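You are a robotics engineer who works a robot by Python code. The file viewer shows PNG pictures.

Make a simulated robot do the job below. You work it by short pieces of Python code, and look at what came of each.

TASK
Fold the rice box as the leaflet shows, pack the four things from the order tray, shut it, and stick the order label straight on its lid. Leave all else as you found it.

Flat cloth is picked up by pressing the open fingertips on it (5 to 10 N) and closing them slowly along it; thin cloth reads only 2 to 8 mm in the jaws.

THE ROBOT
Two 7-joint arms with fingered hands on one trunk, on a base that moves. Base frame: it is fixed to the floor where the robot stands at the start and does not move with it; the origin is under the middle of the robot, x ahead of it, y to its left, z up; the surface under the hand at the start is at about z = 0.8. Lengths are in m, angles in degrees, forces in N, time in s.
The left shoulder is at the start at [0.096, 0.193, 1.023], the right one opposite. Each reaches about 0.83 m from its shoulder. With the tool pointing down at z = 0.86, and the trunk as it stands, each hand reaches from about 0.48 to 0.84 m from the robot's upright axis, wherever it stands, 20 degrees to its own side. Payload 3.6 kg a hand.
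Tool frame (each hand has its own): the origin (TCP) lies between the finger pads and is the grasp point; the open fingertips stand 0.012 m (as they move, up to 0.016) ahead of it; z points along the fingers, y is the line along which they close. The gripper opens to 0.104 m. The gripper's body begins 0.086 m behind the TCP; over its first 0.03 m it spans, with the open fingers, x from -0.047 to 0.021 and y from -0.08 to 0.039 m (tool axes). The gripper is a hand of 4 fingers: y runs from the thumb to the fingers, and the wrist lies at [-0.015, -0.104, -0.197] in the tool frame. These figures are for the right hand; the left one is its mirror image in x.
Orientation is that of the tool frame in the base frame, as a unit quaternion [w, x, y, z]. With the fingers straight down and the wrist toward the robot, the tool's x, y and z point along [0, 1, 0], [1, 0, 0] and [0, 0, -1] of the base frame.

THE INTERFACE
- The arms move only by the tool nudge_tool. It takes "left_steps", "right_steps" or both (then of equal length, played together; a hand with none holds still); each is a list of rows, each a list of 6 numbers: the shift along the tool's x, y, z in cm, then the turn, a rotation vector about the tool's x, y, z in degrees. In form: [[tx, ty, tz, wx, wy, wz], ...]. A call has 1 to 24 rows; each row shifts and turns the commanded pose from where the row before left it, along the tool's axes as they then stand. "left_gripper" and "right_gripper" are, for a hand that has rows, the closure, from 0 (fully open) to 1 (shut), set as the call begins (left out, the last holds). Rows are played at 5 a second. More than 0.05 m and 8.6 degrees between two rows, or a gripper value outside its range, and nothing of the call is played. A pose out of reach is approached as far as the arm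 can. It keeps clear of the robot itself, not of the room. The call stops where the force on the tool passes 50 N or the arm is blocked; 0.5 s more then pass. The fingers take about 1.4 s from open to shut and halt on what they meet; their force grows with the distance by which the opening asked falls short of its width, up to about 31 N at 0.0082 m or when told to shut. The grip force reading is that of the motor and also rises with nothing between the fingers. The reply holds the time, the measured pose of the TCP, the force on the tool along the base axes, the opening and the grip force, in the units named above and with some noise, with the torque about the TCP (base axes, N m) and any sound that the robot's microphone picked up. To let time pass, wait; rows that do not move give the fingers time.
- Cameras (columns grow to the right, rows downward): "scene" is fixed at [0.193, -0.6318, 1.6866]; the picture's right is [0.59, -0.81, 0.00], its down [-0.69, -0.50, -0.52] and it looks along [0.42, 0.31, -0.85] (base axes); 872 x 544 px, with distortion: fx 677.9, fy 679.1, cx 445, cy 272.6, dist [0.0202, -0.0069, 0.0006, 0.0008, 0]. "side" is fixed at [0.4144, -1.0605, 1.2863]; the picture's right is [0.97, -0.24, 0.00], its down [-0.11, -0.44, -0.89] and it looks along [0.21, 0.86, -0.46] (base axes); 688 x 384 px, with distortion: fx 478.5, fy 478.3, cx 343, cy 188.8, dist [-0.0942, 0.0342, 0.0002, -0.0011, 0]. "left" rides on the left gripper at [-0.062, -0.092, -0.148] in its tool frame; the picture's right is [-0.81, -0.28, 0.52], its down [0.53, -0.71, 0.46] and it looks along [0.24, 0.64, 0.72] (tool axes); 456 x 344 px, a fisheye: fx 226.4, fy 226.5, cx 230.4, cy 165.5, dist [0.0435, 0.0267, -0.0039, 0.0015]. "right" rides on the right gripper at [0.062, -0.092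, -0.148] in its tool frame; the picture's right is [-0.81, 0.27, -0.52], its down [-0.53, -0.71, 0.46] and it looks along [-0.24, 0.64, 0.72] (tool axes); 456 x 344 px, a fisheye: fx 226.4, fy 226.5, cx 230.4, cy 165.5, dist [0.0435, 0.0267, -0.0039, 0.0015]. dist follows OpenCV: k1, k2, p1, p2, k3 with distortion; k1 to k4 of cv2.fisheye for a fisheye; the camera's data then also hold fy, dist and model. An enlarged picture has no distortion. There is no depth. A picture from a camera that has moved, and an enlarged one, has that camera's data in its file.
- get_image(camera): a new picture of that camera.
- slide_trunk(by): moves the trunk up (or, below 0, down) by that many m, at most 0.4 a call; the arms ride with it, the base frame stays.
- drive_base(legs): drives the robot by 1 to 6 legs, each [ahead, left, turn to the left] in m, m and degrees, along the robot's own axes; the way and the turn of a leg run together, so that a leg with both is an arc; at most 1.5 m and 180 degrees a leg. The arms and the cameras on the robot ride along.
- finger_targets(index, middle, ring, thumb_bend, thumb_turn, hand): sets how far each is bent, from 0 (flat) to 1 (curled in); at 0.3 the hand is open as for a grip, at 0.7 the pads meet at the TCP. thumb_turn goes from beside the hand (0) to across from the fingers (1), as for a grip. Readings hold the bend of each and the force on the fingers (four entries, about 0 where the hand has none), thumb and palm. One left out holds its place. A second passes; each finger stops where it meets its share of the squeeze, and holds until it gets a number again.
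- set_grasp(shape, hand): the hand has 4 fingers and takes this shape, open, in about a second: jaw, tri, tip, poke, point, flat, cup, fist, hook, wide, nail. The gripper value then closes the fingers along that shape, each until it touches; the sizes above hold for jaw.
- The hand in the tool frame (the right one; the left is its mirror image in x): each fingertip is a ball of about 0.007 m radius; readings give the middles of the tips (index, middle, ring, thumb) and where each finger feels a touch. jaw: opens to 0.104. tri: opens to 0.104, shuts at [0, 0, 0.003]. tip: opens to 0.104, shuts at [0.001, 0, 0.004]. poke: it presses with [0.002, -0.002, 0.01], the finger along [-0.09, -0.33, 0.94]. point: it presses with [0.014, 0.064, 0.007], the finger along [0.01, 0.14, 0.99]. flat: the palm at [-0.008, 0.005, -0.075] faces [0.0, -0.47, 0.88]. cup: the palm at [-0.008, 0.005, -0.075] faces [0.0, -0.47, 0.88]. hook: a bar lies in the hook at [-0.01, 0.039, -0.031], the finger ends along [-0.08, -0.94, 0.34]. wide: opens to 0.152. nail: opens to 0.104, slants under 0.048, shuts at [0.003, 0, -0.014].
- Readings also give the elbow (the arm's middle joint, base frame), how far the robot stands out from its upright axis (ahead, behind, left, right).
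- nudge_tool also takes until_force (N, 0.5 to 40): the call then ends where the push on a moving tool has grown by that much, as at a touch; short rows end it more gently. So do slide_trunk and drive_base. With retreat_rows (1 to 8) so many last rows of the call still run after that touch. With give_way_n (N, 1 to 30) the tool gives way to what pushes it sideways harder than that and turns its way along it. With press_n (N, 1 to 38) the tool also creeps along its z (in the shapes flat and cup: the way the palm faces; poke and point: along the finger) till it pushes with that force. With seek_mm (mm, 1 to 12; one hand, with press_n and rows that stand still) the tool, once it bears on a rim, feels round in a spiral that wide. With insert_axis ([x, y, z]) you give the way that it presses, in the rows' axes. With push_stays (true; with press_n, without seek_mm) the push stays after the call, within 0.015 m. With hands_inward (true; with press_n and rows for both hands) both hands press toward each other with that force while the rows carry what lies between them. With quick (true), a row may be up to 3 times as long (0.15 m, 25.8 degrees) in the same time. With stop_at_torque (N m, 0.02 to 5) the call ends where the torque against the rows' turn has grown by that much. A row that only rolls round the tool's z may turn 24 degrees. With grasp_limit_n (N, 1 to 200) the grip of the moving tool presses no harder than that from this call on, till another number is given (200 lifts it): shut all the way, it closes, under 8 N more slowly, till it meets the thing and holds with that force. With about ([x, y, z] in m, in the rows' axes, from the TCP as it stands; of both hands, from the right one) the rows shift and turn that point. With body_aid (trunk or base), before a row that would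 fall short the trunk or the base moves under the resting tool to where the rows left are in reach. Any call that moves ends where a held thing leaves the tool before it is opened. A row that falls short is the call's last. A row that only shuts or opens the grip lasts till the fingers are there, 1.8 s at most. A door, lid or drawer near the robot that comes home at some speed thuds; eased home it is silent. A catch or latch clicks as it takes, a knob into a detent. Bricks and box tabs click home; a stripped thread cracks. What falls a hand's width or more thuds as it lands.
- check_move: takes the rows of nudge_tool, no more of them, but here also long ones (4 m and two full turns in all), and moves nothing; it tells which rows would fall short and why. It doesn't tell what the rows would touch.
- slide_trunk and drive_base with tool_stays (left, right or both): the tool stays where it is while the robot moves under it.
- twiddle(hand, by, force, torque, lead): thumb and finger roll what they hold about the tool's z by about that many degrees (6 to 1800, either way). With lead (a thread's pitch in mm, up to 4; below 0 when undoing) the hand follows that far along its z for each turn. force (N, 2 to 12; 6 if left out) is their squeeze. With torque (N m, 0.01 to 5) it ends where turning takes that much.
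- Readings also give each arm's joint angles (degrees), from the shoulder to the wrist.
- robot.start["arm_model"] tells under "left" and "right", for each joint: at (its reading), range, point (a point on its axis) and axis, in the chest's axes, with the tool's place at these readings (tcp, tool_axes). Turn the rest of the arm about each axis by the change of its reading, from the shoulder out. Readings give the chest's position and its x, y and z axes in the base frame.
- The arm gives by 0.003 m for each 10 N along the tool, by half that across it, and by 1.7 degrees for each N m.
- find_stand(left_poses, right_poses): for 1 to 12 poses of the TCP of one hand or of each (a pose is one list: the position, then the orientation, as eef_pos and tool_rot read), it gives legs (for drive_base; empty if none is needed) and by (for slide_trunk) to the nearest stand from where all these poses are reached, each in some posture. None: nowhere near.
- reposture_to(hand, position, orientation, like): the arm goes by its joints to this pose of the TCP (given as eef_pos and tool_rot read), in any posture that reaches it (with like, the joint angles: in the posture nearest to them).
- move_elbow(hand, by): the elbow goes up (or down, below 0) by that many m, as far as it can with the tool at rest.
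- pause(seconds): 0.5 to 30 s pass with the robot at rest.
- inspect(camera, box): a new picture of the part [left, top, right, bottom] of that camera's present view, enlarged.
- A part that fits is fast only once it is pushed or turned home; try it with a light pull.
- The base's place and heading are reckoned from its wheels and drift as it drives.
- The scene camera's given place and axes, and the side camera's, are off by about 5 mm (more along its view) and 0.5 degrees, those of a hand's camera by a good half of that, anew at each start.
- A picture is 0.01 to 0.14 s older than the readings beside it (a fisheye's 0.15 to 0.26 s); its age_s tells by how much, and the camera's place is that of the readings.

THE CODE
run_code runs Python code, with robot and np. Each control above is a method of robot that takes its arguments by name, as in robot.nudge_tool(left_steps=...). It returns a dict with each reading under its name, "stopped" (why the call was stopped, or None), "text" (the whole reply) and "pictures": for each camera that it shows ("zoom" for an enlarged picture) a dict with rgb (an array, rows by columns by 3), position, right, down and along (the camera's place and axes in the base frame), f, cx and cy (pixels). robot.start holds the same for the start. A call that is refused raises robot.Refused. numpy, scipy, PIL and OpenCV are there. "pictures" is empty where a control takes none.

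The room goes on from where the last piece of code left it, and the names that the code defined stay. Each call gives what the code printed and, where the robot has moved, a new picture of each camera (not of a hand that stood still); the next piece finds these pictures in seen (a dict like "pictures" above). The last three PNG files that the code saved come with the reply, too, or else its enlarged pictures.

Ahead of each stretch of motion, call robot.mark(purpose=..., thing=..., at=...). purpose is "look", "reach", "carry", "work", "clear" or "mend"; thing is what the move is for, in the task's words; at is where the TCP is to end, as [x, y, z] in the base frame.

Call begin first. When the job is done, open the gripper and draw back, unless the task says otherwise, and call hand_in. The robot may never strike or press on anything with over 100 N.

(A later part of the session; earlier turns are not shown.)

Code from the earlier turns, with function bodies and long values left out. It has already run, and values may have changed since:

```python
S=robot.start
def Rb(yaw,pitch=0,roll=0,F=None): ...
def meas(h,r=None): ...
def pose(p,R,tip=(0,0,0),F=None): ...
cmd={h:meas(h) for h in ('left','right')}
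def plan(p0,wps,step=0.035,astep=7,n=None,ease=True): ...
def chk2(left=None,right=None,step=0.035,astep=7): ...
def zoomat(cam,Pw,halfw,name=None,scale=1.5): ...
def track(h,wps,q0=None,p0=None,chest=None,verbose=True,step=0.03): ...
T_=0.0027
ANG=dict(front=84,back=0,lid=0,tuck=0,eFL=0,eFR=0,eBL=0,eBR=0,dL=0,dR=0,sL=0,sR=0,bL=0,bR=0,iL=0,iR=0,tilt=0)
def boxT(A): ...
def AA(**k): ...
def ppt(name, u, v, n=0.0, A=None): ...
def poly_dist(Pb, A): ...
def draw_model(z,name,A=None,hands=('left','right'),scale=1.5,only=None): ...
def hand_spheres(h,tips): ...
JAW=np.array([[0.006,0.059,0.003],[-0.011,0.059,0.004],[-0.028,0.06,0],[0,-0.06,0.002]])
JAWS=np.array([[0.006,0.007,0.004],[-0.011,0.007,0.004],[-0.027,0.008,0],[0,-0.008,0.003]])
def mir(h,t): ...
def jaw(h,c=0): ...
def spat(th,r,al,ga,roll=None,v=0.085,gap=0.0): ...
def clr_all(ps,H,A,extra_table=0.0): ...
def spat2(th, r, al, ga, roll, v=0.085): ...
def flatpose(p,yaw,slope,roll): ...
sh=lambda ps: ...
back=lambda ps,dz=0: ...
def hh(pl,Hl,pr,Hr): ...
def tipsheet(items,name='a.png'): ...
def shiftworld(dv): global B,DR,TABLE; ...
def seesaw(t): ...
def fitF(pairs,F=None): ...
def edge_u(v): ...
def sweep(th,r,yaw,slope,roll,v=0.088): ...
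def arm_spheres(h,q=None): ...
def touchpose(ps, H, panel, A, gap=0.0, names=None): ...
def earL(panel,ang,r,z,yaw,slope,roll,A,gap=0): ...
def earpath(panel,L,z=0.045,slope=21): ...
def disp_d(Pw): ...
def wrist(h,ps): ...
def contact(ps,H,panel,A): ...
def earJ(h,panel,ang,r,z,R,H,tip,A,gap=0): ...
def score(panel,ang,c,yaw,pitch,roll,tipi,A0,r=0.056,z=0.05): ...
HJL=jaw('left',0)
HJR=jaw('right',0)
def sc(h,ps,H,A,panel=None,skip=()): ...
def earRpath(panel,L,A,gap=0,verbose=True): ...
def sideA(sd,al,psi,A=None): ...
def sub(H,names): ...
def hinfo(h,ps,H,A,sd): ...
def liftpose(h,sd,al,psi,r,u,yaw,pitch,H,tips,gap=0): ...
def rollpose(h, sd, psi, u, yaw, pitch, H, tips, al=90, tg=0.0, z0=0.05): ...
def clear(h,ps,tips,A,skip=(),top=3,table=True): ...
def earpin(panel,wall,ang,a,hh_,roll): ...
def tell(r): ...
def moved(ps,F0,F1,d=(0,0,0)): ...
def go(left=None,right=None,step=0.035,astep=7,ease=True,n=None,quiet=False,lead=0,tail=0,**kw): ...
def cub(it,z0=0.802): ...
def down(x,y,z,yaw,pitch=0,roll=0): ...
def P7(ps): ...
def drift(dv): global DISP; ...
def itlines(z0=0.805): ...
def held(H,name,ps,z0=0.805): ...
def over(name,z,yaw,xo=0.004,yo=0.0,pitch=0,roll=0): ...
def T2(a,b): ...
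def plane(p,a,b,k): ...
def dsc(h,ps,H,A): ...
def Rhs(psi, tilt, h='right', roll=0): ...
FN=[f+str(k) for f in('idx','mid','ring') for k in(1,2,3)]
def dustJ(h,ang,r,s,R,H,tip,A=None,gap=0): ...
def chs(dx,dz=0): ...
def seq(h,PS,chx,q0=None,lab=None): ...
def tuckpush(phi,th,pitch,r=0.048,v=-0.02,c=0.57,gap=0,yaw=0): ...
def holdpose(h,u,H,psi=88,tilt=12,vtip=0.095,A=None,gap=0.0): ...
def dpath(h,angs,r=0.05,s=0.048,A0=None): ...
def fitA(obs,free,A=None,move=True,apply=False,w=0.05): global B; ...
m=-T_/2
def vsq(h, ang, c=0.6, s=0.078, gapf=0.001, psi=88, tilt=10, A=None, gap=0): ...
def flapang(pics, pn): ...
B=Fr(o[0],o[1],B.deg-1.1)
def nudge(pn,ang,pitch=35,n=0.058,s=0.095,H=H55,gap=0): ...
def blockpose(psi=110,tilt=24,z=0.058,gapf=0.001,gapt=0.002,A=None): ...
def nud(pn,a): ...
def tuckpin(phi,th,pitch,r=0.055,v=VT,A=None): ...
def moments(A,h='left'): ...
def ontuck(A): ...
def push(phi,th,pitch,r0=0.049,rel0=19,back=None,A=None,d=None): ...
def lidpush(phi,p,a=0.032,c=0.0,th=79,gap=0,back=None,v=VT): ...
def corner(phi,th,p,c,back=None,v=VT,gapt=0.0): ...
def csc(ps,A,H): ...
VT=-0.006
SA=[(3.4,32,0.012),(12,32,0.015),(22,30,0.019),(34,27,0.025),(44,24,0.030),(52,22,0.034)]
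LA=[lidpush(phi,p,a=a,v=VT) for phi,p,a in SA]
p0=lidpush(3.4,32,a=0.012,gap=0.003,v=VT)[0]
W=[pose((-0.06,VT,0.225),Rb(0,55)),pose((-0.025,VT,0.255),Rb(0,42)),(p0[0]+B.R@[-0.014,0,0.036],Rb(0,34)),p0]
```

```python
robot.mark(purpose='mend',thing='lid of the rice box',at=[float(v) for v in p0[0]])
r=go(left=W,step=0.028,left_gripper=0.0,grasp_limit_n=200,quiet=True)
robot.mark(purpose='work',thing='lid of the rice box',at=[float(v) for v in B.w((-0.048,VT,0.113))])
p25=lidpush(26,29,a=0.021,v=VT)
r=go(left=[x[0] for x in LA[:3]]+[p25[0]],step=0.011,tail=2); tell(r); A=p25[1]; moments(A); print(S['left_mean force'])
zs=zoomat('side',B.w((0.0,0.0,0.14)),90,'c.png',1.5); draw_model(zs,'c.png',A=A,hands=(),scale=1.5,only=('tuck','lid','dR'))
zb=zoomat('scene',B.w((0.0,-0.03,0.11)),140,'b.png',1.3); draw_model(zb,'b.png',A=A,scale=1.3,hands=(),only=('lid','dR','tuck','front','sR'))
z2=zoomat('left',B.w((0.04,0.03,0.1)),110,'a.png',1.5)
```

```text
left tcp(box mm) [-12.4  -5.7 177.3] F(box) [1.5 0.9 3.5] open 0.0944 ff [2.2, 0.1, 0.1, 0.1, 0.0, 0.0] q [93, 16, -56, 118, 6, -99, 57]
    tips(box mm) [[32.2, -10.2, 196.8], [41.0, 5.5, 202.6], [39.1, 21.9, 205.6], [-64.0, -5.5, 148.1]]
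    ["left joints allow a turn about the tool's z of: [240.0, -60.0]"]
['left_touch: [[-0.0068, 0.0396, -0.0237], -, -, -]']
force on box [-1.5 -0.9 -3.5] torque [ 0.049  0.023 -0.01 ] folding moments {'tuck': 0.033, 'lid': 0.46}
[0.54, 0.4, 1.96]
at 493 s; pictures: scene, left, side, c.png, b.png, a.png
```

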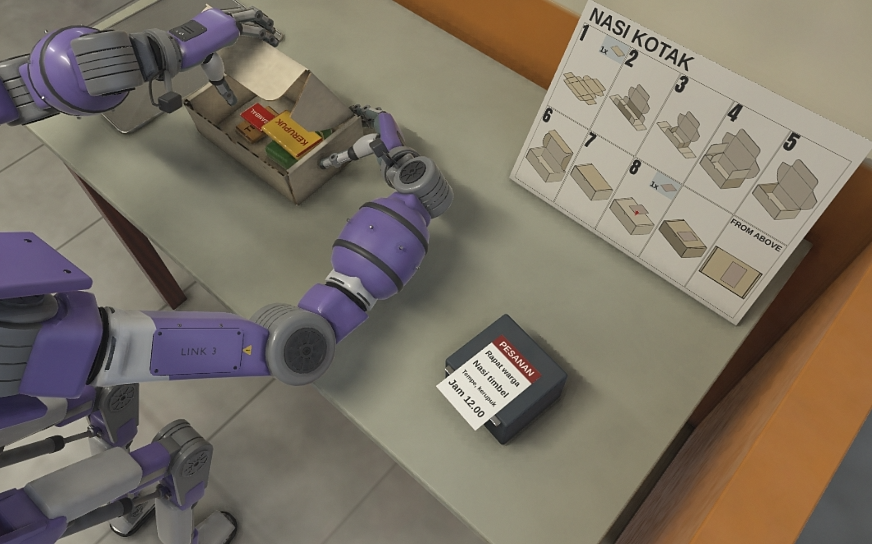

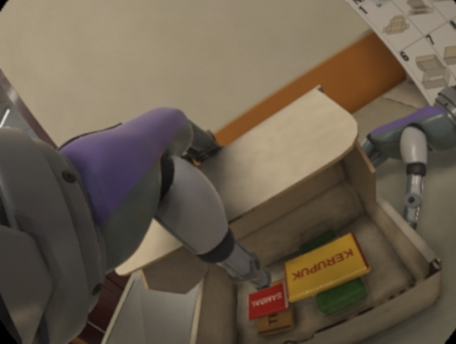

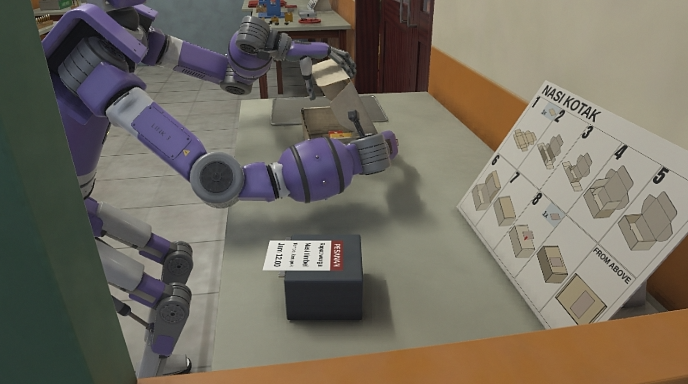

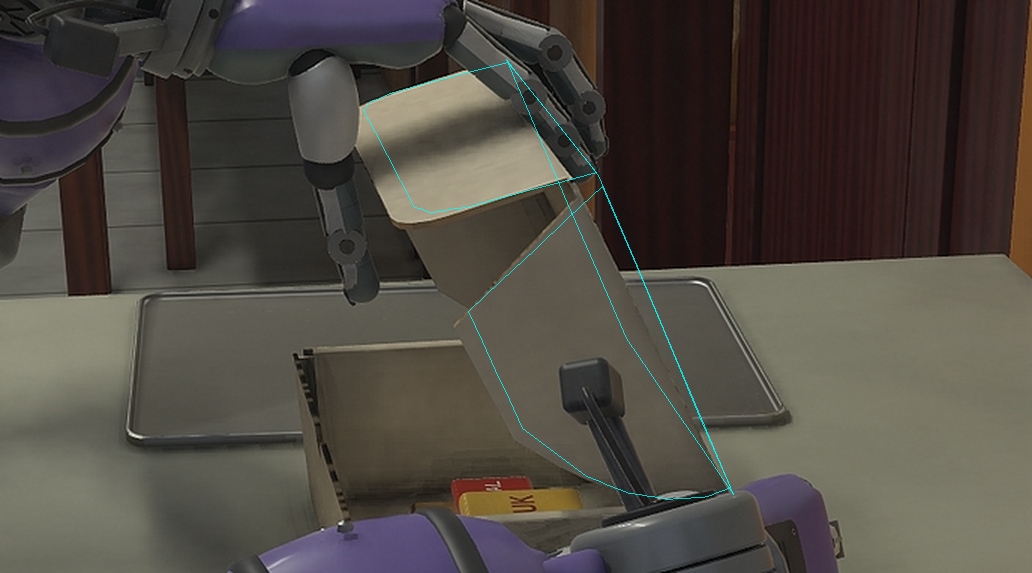

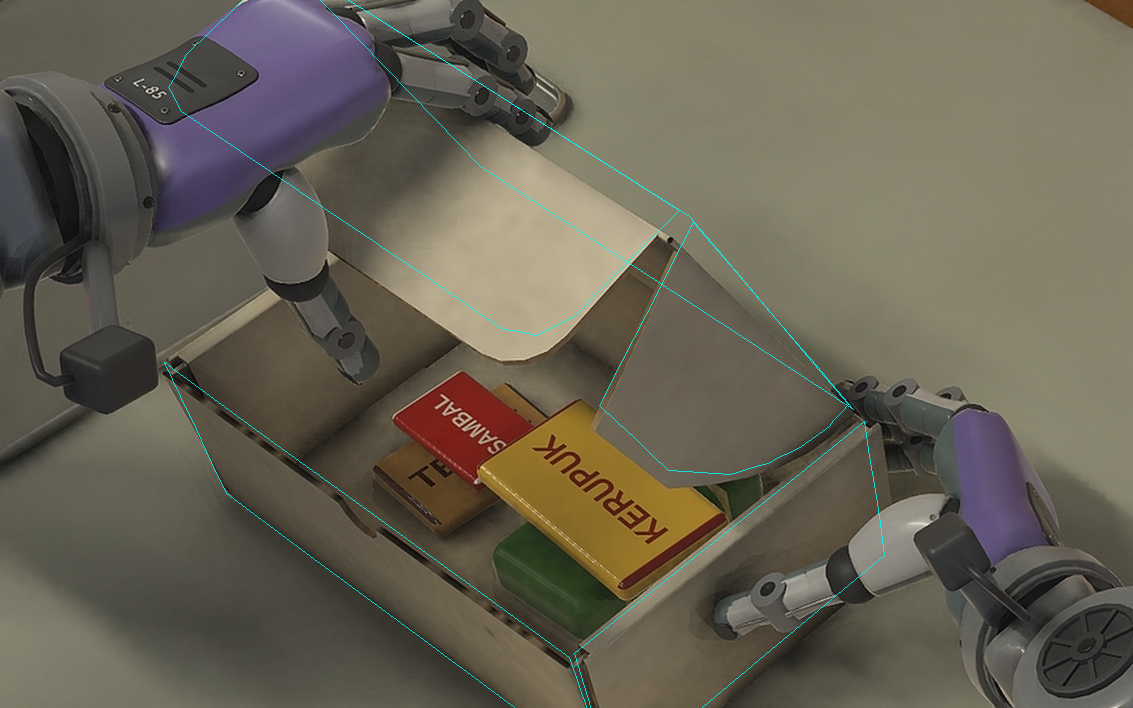

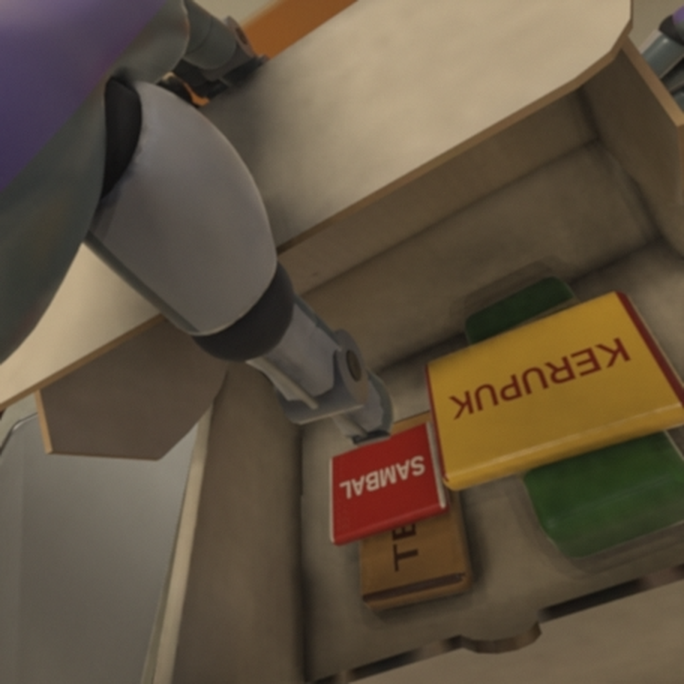

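```python
print(S['left_fingertips'],S['left_bend'])
z1=zoomat('scene',B.w((0.045,-0.115,0.09)),36,'b.png',1.2)
z2=zoomat('left',B.w((0.04,0.115,0.09)),45,'a.png',1.5)
z3=zoomat('side',B.w((0.04,0.115,0.09)),28,'c.png',1.5)
```

```text
[[-0.0047, 0.0485, 0.0046], [0.0109, 0.059, 0.0038], [0.0273, 0.0589, 0.0003], [0.0004, -0.0593, 0.0005]] [0.37, 0.3, 0.3, 0.35, 0.97]
at 496 s; pictures: b.png, a.png, c.png
```

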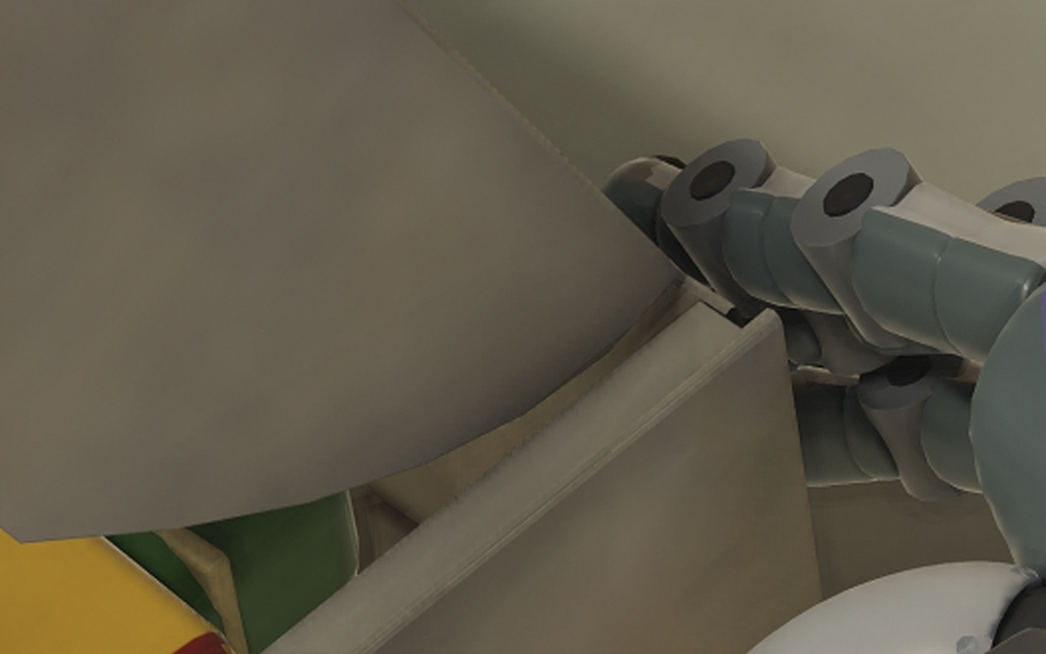

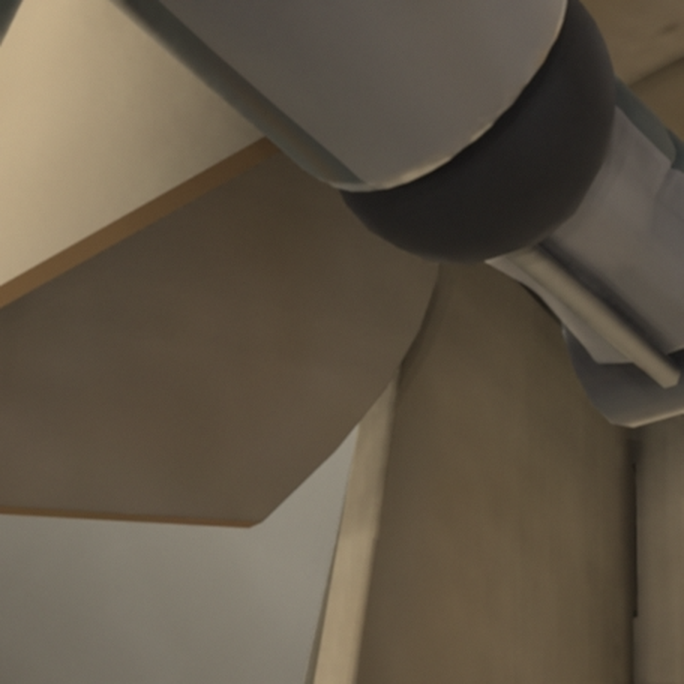

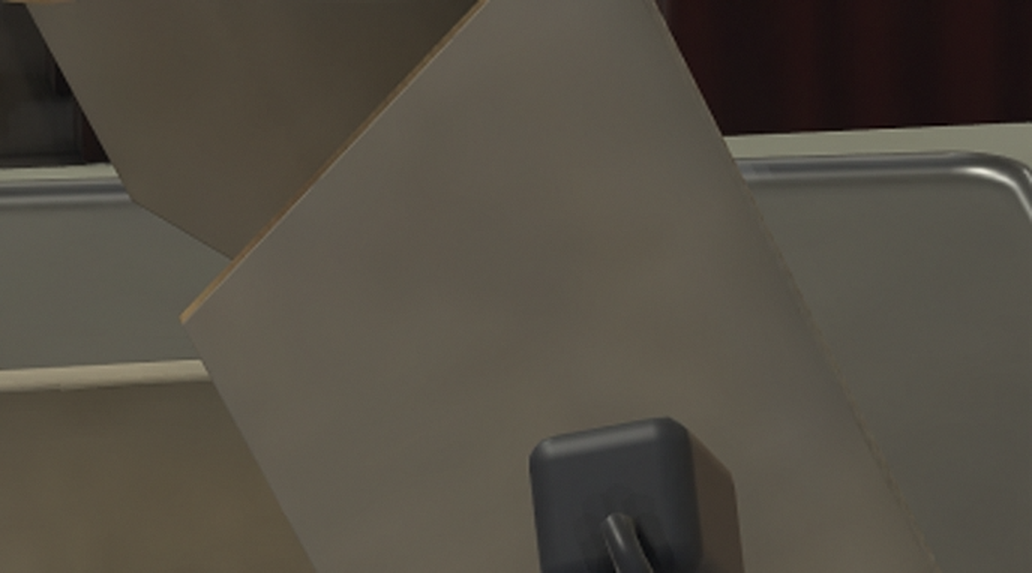

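```python
ANG.update(back=88)
LB=[lidpush(phi,p,a=a,v=VT) for phi,p,a in((34,25,0.021),(43,19,0.020),(50,14,0.019))]
for x in LB: print(x[1]['lid'],csc(*x))
CO=[corner(54,79,14,0.45,v=VT,gapt=0.003)]+[corner(a,b,c,0.45,v=VT) for a,b,c in((56,92,16),(60,103,20),(66,103,26),(72,100,32))]
for x in CO: print(x[1]['lid'],x[1]['tuck'],csc(*x))
track('left',[x[0] for x in LB+CO]); chk2(left=[x[0] for x in LB+CO])
```

```text
34 {'tcp': [-34.0, 175.0], 'a': 21, 'r': 105, 'tn': -28, 'other': ('idx2', 3), 'front': (58, 'front', 'th3'), 'tip': [-68.0, 185.0]}
43 {'tcp': [-55.0, 170.0], 'a': 20, 'r': 103, 'tn': 4, 'other': ('idx2', 8), 'front': (65, 'front', 'th3'), 'tip': [-83.0, 160.0]}
50 {'tcp': [-69.0, 166.0], 'a': 19, 'r': 95, 'tn': 29, 'other': ('idx2', 12), 'front': (73, 'front', 'th3'), 'tip': [-91.0, 140.0]}
54 79 {'tcp': [-50.0, 162.0], 'a': 23, 'r': 50, 'tn': 11, 'other': ('idx2', 18), 'front': (62, 'front', 'th3'), 'tip': [-95.0, 127.0]}
56 92 {'tcp': [-41.0, 150.0], 'a': 36, 'r': 46, 'tn': 8, 'other': ('idx2', 18), 'front': (48, 'front', 'th3'), 'tip': [-84.0, 110.0]}
60 103 {'tcp': [-39.0, 136.0], 'a': 45, 'r': 45, 'tn': 8, 'other': ('th2', 18), 'front': (33, 'front', 'th3'), 'tip': [-74.0, 92.0]}
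66 103 {'tcp': [-44.0, 123.0], 'a': 45, 'r': 45, 'tn': 8, 'other': ('th2', 18), 'front': (16, 'front', 'th3'), 'tip': [-74.0, 76.0]}
72 100 {'tcp': [-50.0, 111.0], 'a': 43, 'r': 45, 'tn': 8, 'other': ('idx2', 18), 'front': (0, 'front', 'th3'), 'tip': [-76.0, 60.0]}
left err 0.0000 min margins [71, 39, 75, 18, 140, 4, 100] end [91, 24, -72, 126, -2, -97, 72] elbow z min 0.94
['every row is in reach']
at 498 s; pictures: scene, side
```

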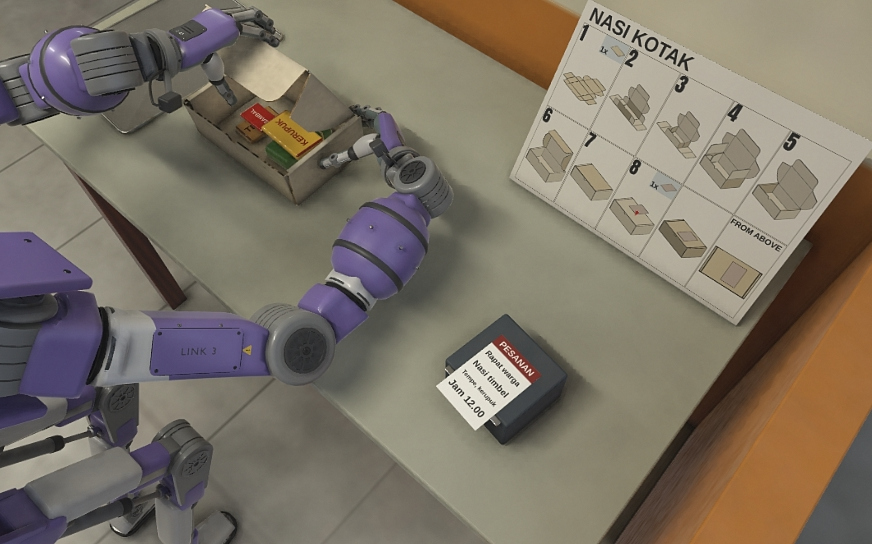

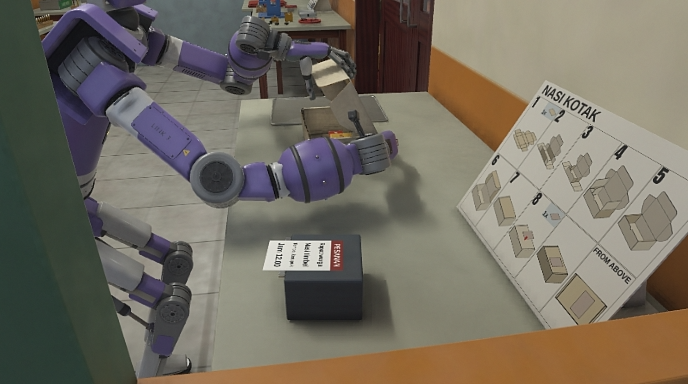

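```python
LB=[lidpush(phi,p,a=a,v=VT) for phi,p,a in((33,25,0.023),(41,19,0.025),(48,14,0.027))]
r=go(left=[x[0] for x in LB],step=0.012,astep=4,quiet=True); tell(r)
r=go(left=[CO[0][0]],n=3,tail=2,left_gripper=0.45); tell(r); A=CO[0][1]; print(S['left_fingertips'],S['left_mean force'])
zs=zoomat('side',B.w((-0.03,0.0,0.13)),80,'c.png',1.5); draw_model(zs,'c.png',A=A,hands=(),scale=1.5,only=('tuck','lid','dR','front'))
zb=zoomat('scene',B.w((-0.02,-0.04,0.10)),120,'b.png',1.3); draw_model(zb,'b.png',A=A,scale=1.3,hands=(),only=('lid','dR','tuck','front','sR'))
zr=zoomat('right',B.w((-0.05,-0.1,0.1)),130,'a.png',1.5); draw_model(zr,'a.png',A=A,scale=1.5,hands=(),only=('lid','dR','tuck','front','sR'))
```

```text
['left_touch: [[-0.006, 0.0456, 0.0071], -, -, -]']
left tcp(box mm) [-46.5  -6.4 167.6] F(box) [ 4.5 -1.4 10.4] open 0.0631 ff [18.2, 11.7, 6.2, 0.1, 26.8, 0.0] q [94, 13, -52, 118, 17, -110, 56]
    tips(box mm) [[1.9, -11.8, 177.4], [1.0, 3.7, 178.8], [-0.6, 21.5, 181.4], [-80.5, -8.2, 153.4]]
    ["left joints allow a turn about the tool's z of: [230.0, -10.0]"]
['left_touch: [[-0.006, 0.0456, 0.0048], [0.0112, 0.0452, 0.0044], [0.0284, 0.0442, 0.0008], [-0.0007, -0.0323, -0.0003]]']
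[[-0.0053, 0.0493, 0.0042], [0.0102, 0.0487, 0.0027], [0.028, 0.0479, -0.0002], [-0.0019, -0.0366, 0.0041]] [2.81, -0.31, 8.33]
at 506 s; pictures: scene, left, side, c.png, b.png, a.png
```

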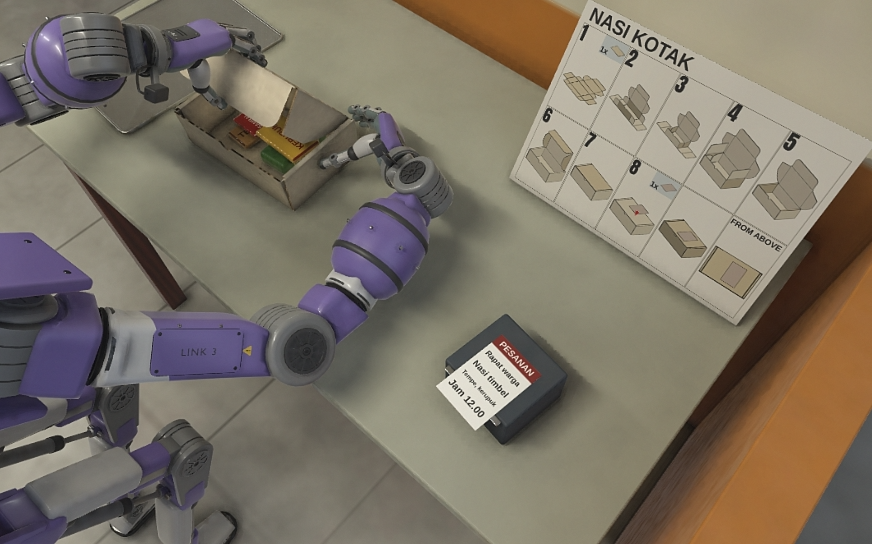

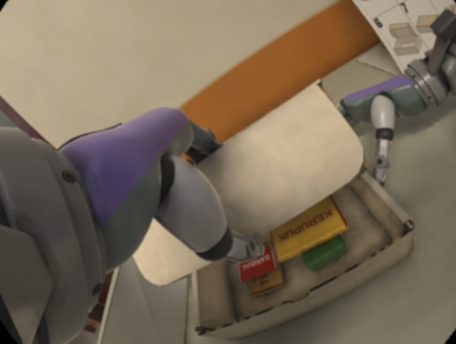

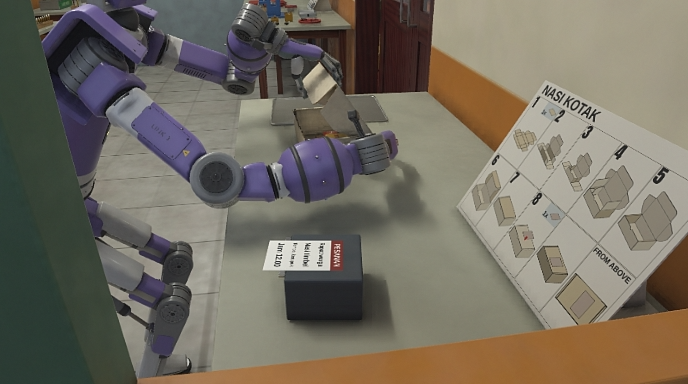

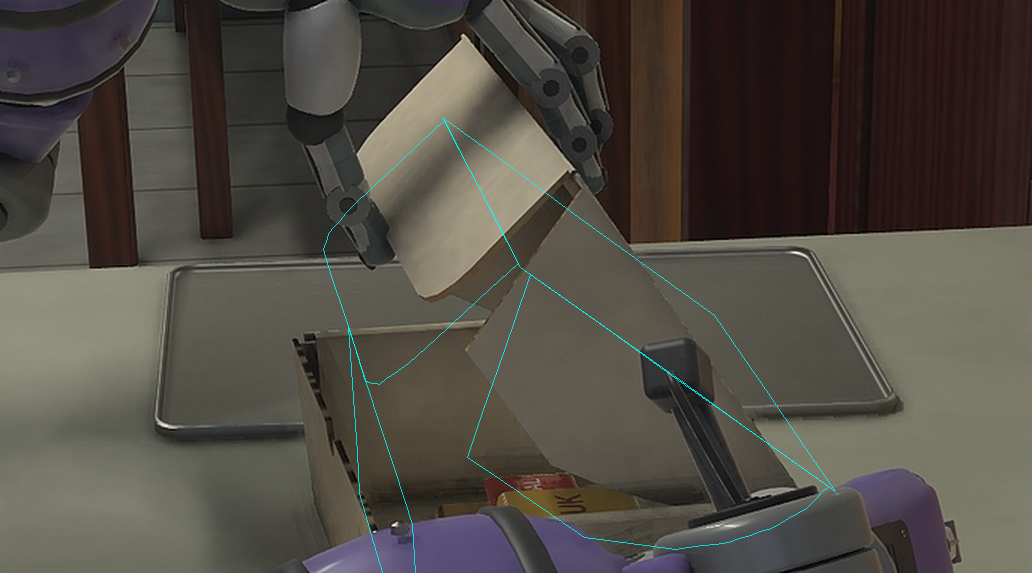

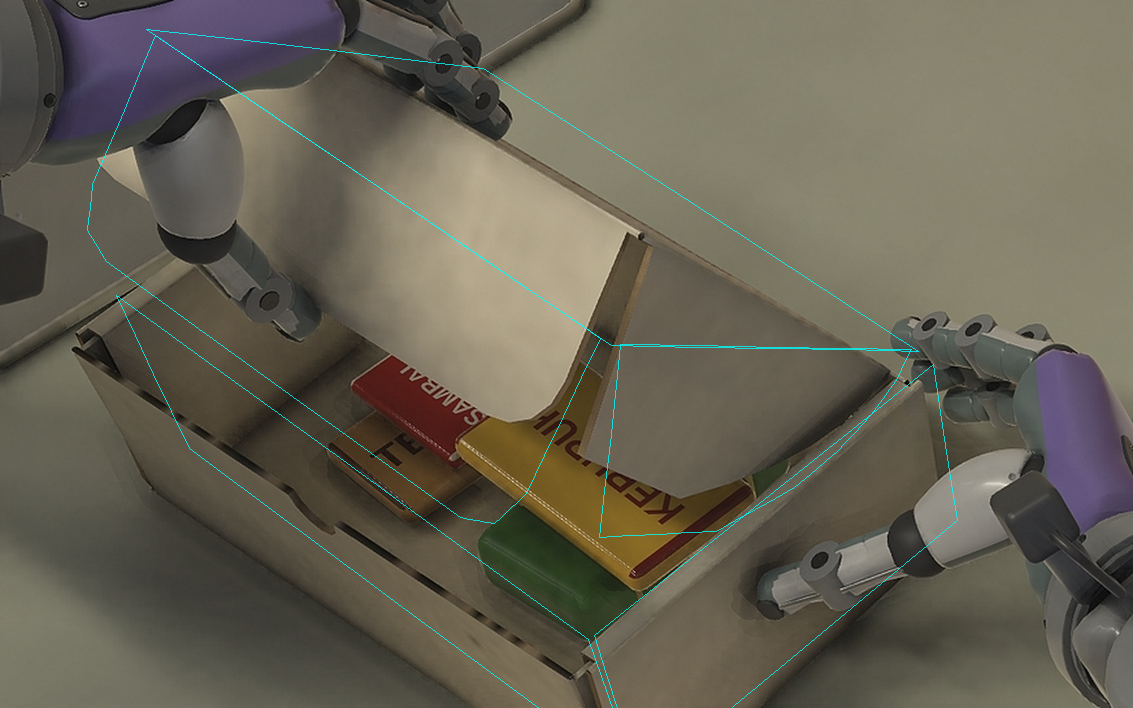

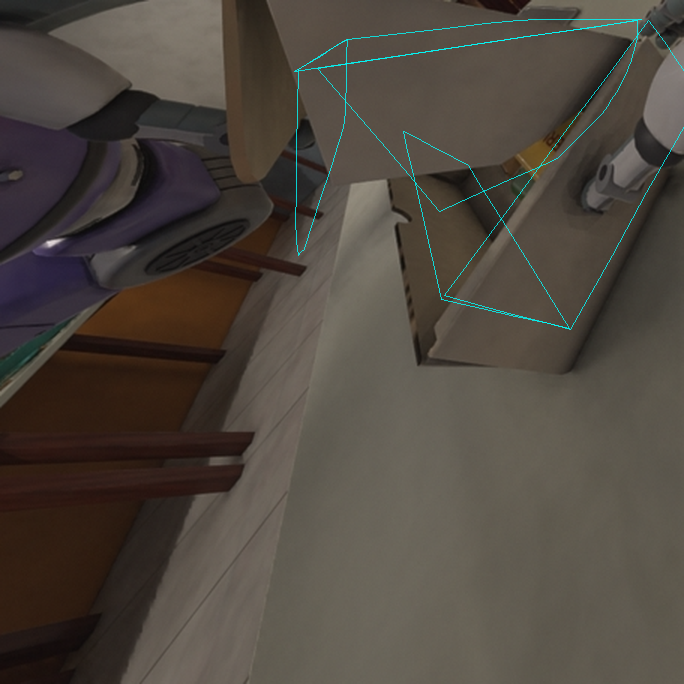

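```python
robot.mark(purpose='mend',thing='lid of the rice box',at=[float(v) for v in meas('left')[0]])
c=cmd['left']
r=go(left=[(c[0]+B.R@[-0.010,0,0.002],c[1])],n=2,tail=2,left_gripper=0.02); tell(r); print(S['left_fingertips'],S['left_mean force'])
zs=zoomat('side',B.w((-0.03,0.0,0.13)),80,'c.png',1.5)
zb=zoomat('scene',B.w((-0.03,-0.03,0.09)),130,'b.png',1.3)
zl=zoomat('left',B.w((-0.03,0.0,0.1)),150,'a.png',1.5)
```

```text
left tcp(box mm) [-57.4  -5.  163.3] F(box) [1.1 0.2 0.9] open 0.097 ff [1.3, 0.1, 0.0, 0.1, 0.1, 0.1] q [94, 13, -51, 119, 19, -112, 56]
    tips(box mm) [[0.6, -11.0, 174.8], [3.6, 6.4, 174.6], [0.9, 23.7, 178.3], [-116.1, -5.5, 147.5]]
    ["left joints allow a turn about the tool's z of: [230.0, -100.0]"]
['left_touch: [[-0.0064, 0.0449, -0.0098], -, -, -]']
[[-0.0061, 0.059, 0.0027], [0.0113, 0.0619, 0.0036], [0.0286, 0.0602, -0.0006], [-0.0004, -0.0608, 0.0013]] [0.28, -0.22, 2.17]
at 509 s; pictures: scene, left, side, c.png, b.png, a.png
```

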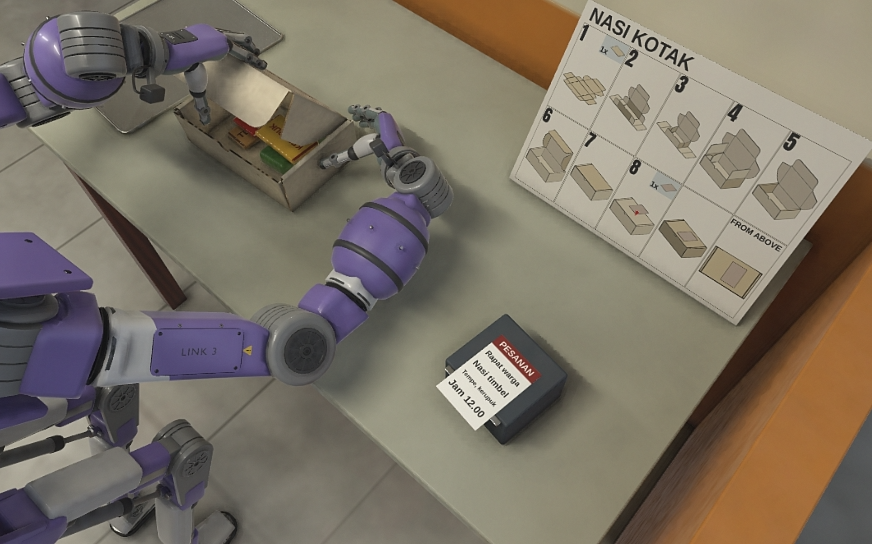

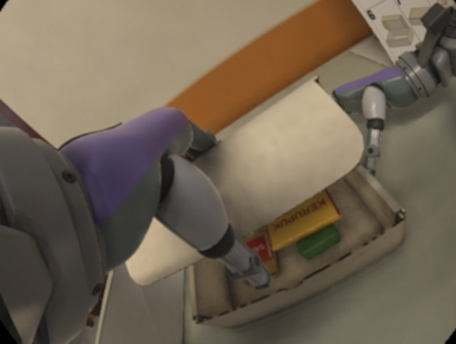

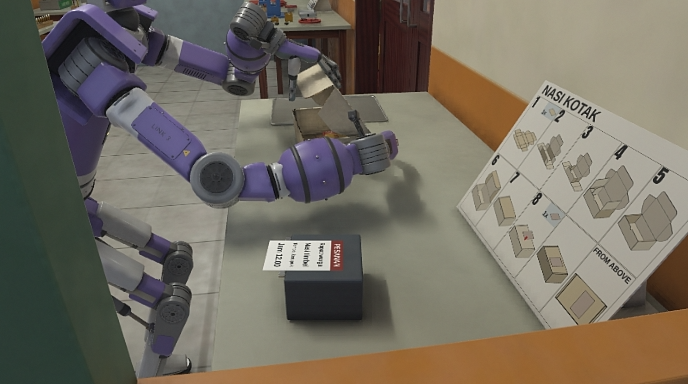

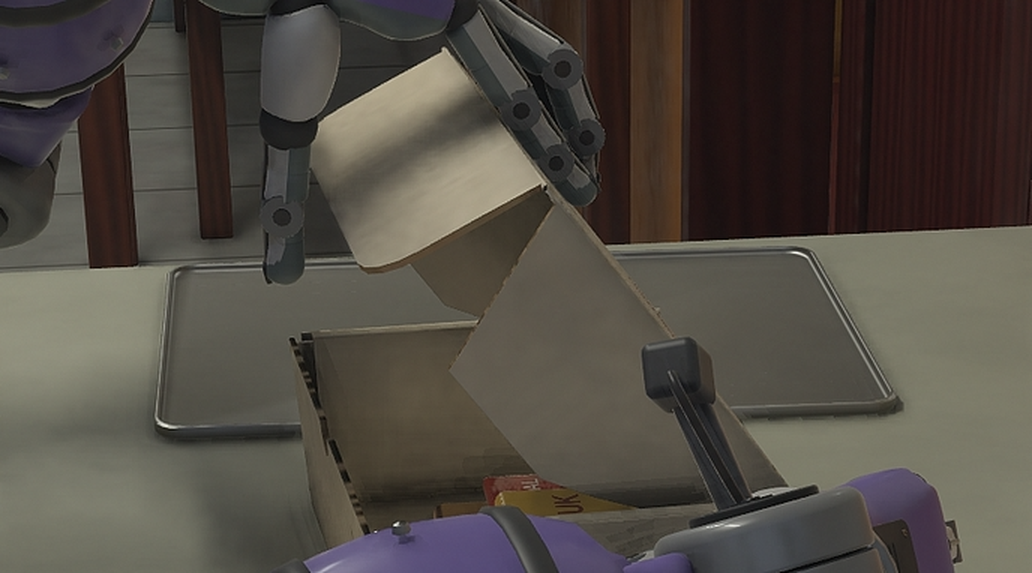

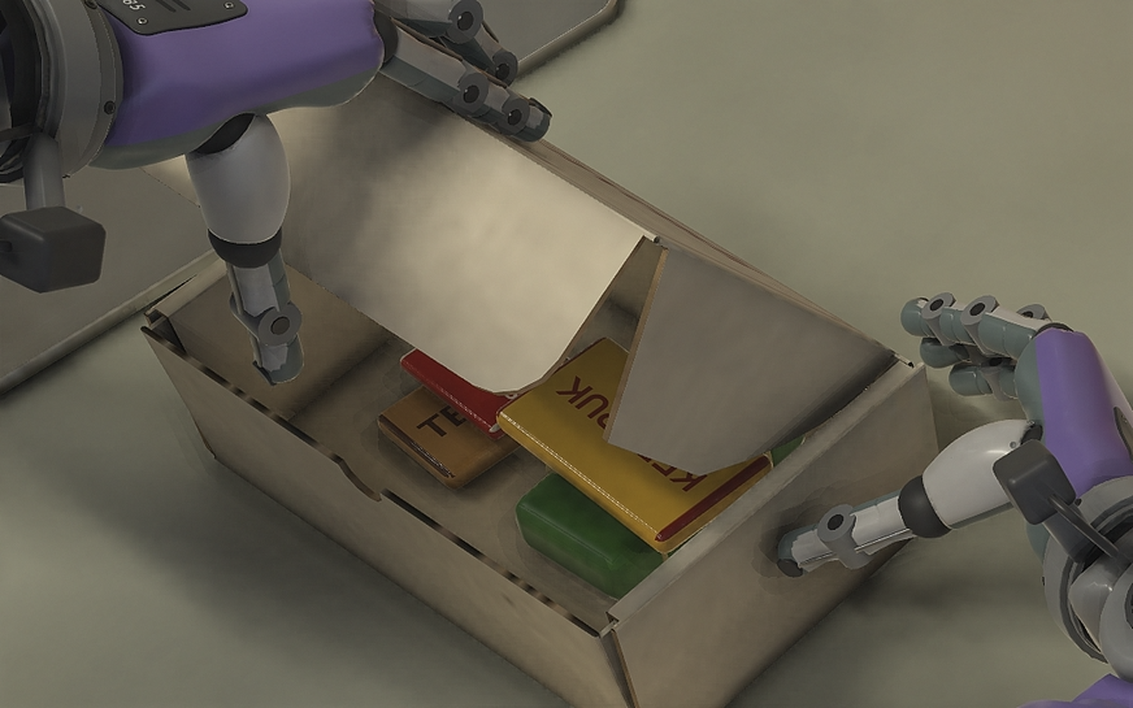

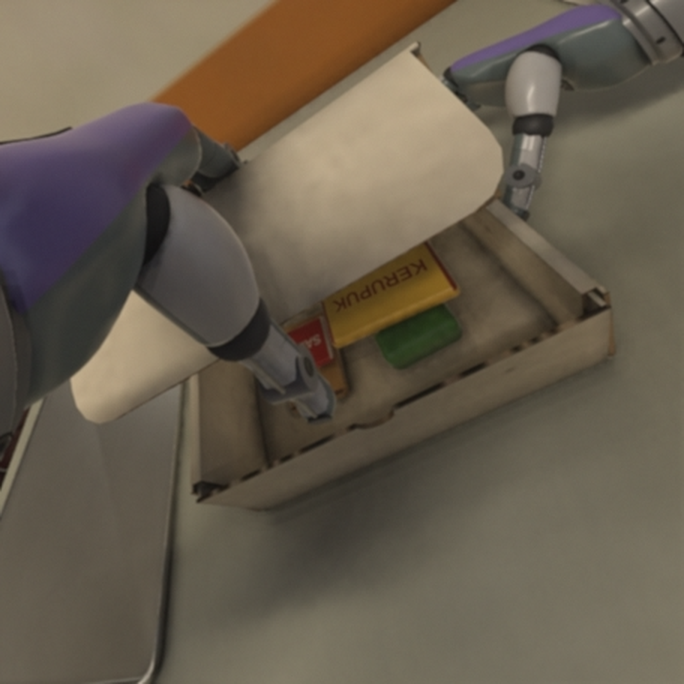

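```python
obs=[(zb,(656,240),1.3,'lid',0.308,-0.112,m),(zb,(608,441),1.3,'dR',0.279,-0.181,-T_),(zb,(699,475),1.3,'dR',0.223,-0.181,-T_),(zb,(910,362),1.3,'back',0.156,-0.121,m),(zb,(603,634),1.3,'front',-0.157,-0.121,m),(zb,(143,329),1.3,'front',-0.157,0.121,m),(zb,(214,459),1.3,'base',-0.0805,0.1235,-T_),(zb,(470,385),1.3,'tuck',0.381,-0.088,-T_),
(zs,(549,186),1.5,'lid',0.308,-0.112,m),(zs,(444,48),1.5,'lid',0.308,0.112,m),(zs,(450,371),1.5,'dR',0.279,-0.181,-T_),(zs,(535,473),1.5,'dR',0.223,-0.181,-T_),(zs,(447,306),1.5,'dL',0.223,0.181,0),(zs,(290,340),1.5,'front',-0.157,0.121,m),(zs,(358,262),1.5,'tuck',0.381,-0.088,-T_),
(zl,(417,47),1.5,'lid',0.308,-0.112,m),(zl,(197,501),1.5,'front',-0.157,0.121,m),(zl,(611,308),1.5,'front',-0.157,-0.121,m),(zl,(613,353),1.5,'base',-0.0805,-0.1235,-T_)]
A=fitA(obs,['back','lid','dR','tuck','front'],AA(lid=40,tuck=79),w=0.01,apply=True); ANG.update(A); print(B.o,B.deg)
draw_model(zb,'b.png',scale=1.3,hands=(),only=('lid','dR','tuck','front','sR','back'))
draw_model(zl,'a.png',scale=1.5,hands=(),only=('lid','dR','tuck','front','sR','back'))
print(clear('right',meas('right'),HJR,ANG,top=3)); Hm=hand_spheres('left',S['left_fingertips']); print(csc(meas('left'),ANG,Hm),clear('left',meas('left'),Hm,ANG))
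```

```text
{'back': 92.2, 'lid': 34.5, 'dR': 95.7, 'tuck': 77.2, 'front': 85.2, 'du': -16.0, 'dv': -1.9, 'yaw': 2.4} res mm [1.3 2.5 1.6 0.8 2.  2.  0.5 2.6 2.5 2.7 1.2 2.3 2.1 2.3 1.7 0.6 1.6 3.1
 1.5]
[0.67205287 0.07476583 0.8       ] -1.3767226791847857
[(2, 'sR', 'th3'), (5, 'eFR', 'th3'), (6, 'eBR', 'th3')]
{'tcp': [-41.0, 163.0], 'a': 42, 'r': 100, 'tn': -17, 'other': ('idx2', 7), 'front': (60, 'front', 'th3'), 'tip': [-83.0, 174.0]} [(-1, 'lid', 'idx3'), (9, 'tuck', 'th2'), (60, 'front', 'th3')]
at 509 s; pictures: b.png, a.png
```

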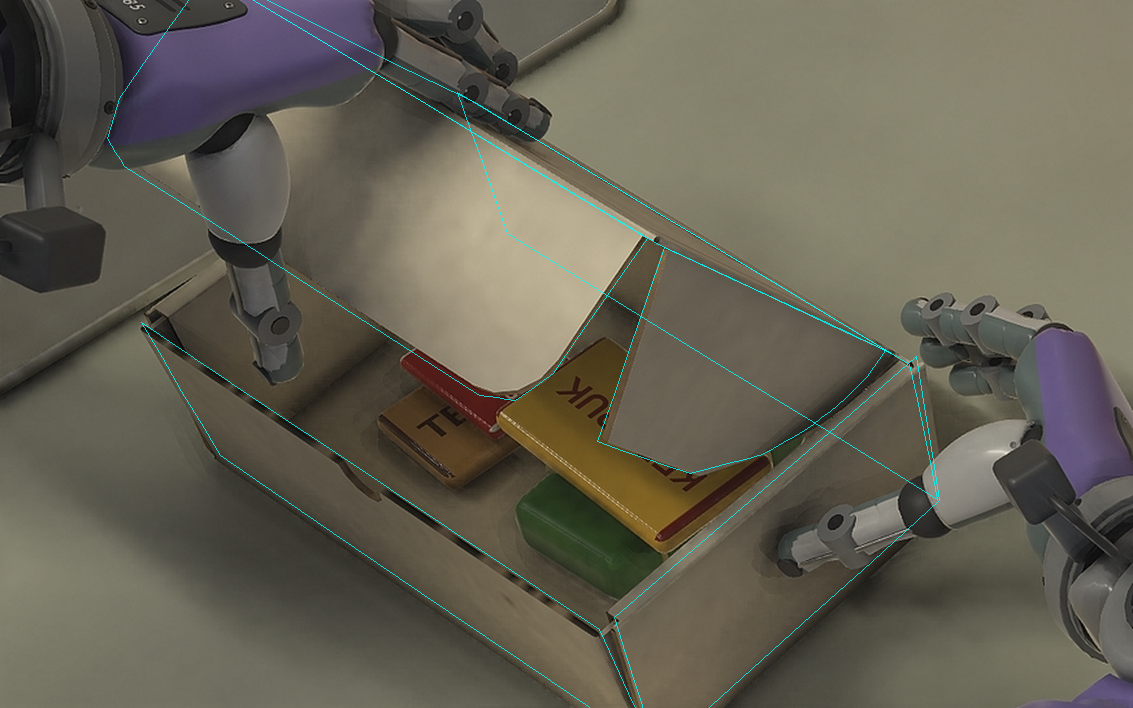

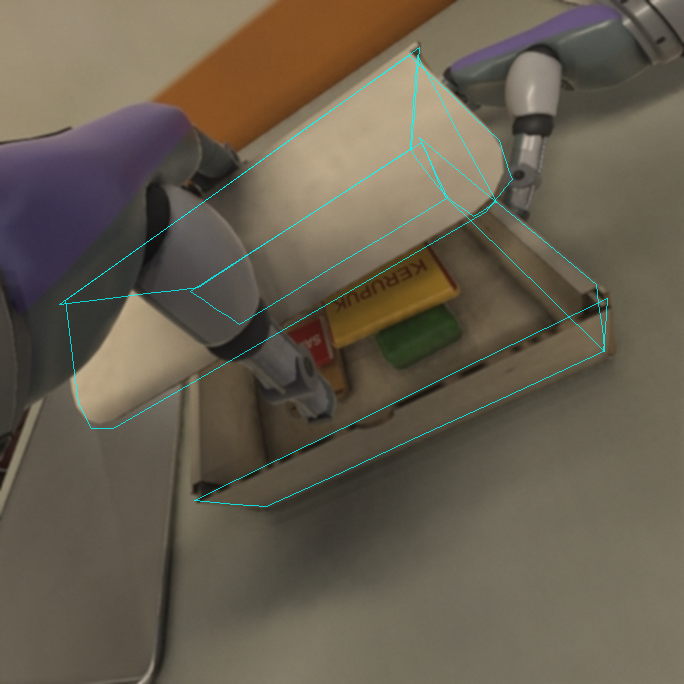

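```python
ANG.update(back=91,lid=35.7,dR=92)
cmd['left']=meas('left')
LC=[lidpush(phi,p,a=a,th=77,v=VT) for phi,p,a in((42,12,0.045),(50,10,0.049),(57,9,0.052))]
for x in LC: print(x[1]['lid'],csc(*x))
CO=[corner(57,77,9,0.22,v=VT,gapt=0.002),corner(58,92,15,0.33,v=VT),corner(59,104,19,0.42,v=VT),corner(65,104,24,0.42,v=VT),corner(70,102,28,0.42,v=VT)]
for x in CO: print(x[1]['lid'],x[1]['tuck'],csc(*x))
track('left',[x[0] for x in LC+CO]); chk2(left=[x[0] for x in LC+CO],step=0.012)
pb=blockpose(gapf=0.001,gapt=0.002); print((B.b(pb[0])*1000).round(1),(B.b(cmd['right'][0])*1000).round(1))
```

```text
42 {'tcp': [-47.0, 156.0], 'a': 45, 'r': 93, 'tn': -6, 'other': ('th2', 8), 'front': (55, 'front', 'th3'), 'tip': [-91.0, 157.0]}
50 {'tcp': [-55.0, 146.0], 'a': 49, 'r': 83, 'tn': 9, 'other': ('idx2', 14), 'front': (51, 'front', 'th3'), 'tip': [-100.0, 133.0]}
57 {'tcp': [-61.0, 136.0], 'a': 52, 'r': 74, 'tn': 20, 'other': ('idx2', 15), 'front': (46, 'front', 'th3'), 'tip': [-105.0, 111.0]}
57 77 {'tcp': [-52.0, 139.0], 'a': 49, 'r': 56, 'tn': 10, 'other': ('idx2', 18), 'front': (42, 'front', 'th3'), 'tip': [-105.0, 111.0]}
58 92 {'tcp': [-45.0, 133.0], 'a': 51, 'r': 50, 'tn': 8, 'other': ('th2', 18), 'front': (31, 'front', 'th3'), 'tip': [-90.0, 95.0]}
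59 104 {'tcp': [-41.0, 131.0], 'a': 51, 'r': 45, 'tn': 8, 'other': ('th2', 17), 'front': (28, 'front', 'th3'), 'tip': [-77.0, 86.0]}
65 104 {'tcp': [-46.0, 118.0], 'a': 52, 'r': 44, 'tn': 8, 'other': ('th2', 16), 'front': (12, 'front', 'th3'), 'tip': [-77.0, 70.0]}
70 102 {'tcp': [-50.0, 108.0], 'a': 51, 'r': 43, 'tn': 8, 'other': ('th2', 17), 'front': (0, 'front', 'th3'), 'tip': [-78.0, 57.0]}
left err 0.0000 min margins [72, 37, 74, 17, 140, 1, 97] end [94, 22, -73, 127, 2, -104, 75] elbow z min 0.95
['every row is in reach']
[  35.2 -115.5   57.7] [  52.2 -116.6   58.4]
at 511 s; pictures: scene, side
```

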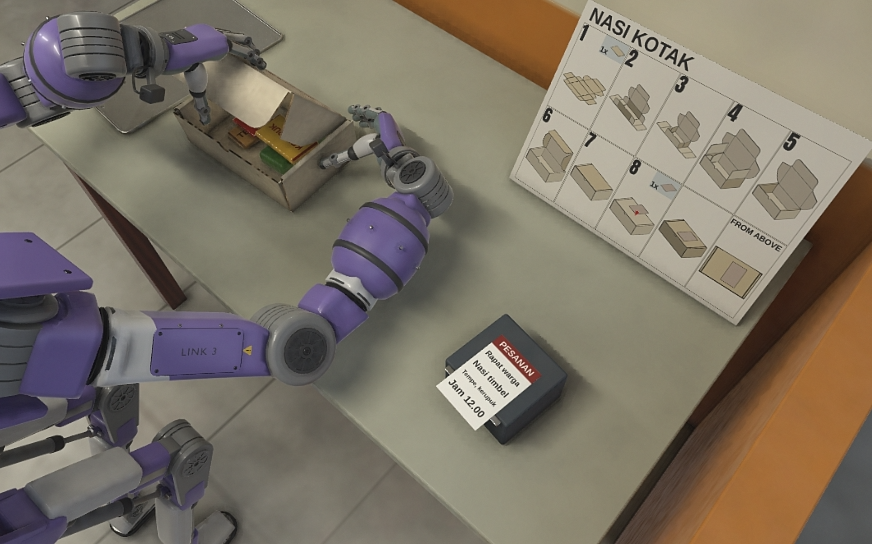

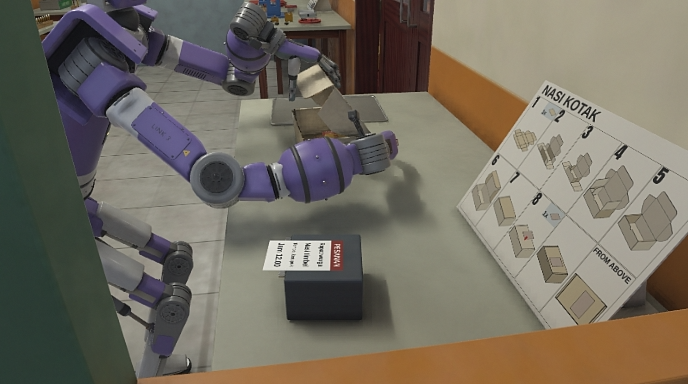

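```python
LC=[lidpush(phi,p,a=a,th=77,v=VT) for phi,p,a in((42,11,0.045),(49,9,0.048),(55,8,0.051))]
pb=blockpose(gapf=0.002,gapt=0.003)
robot.mark(purpose='work',thing='lid of the rice box',at=[float(v) for v in B.w((-0.05,VT,0.108))])
r=go(left=[x[0] for x in LC],right=[pb],step=0.008,tail=2); tell(r); A=LC[-1][1]; moments(A); print(S['left_mean force'])
zs=zoomat('side',B.w((-0.03,0.0,0.12)),80,'c.png',1.5); draw_model(zs,'c.png',A=A,hands=(),scale=1.5,only=('tuck','lid','dR','front'))
zb=zoomat('scene',B.w((-0.02,-0.03,0.09)),130,'b.png',1.3); draw_model(zb,'b.png',A=A,scale=1.3,hands=(),only=('lid','dR','tuck','front','sR'))
zl=zoomat('left',B.w((-0.05,0.0,0.1)),150,'a.png',1.5)
```

```text
left tcp(box mm) [-61.4  -6.4 141.4] F(box) [-0.3 -0.   3.3] open 0.1038 ff [0.1, 2.3, 0.0, 0.0, 0.1, 0.0] q [98, 15, -57, 119, 27, -114, 66]
    tips(box mm) [[-2.6, -12.5, 147.3], [-3.6, 4.8, 146.0], [-2.6, 21.8, 149.2], [-119.7, -7.1, 131.2]]
right tcp(box mm) [  36.  -117.4   57.9] F(box) [ 0.4 -0.2 -0.8] open 0.0953 ff [0.1, 0.1, 0.0, 0.0, 0.0, 0.0] q [74, 31, -21, 67, 103, -70, 4]
    tips(box mm) [[89.0, -92.9, 61.8], [91.4, -98.1, 46.3], [95.7, -106.9, 32.8], [-20.5, -137.6, 57.2]]
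    ["left joints allow a turn about the tool's z of: [230.0, -100.0]", "right joints allow a turn about the tool's z of: [110.0, -40.0]"]
['left_touch: [-, [0.0109, 0.0549, 0.0079], -, -]']
force on box [ 0.3  0.  -3.3] torque [-0.044  0.159  0.01 ] folding moments {'tuck': -0.109, 'lid': 0.281}
[0.06, 0.19, 2.7]
at 515 s; pictures: scene, right, left, side, c.png, b.png, a.png
```

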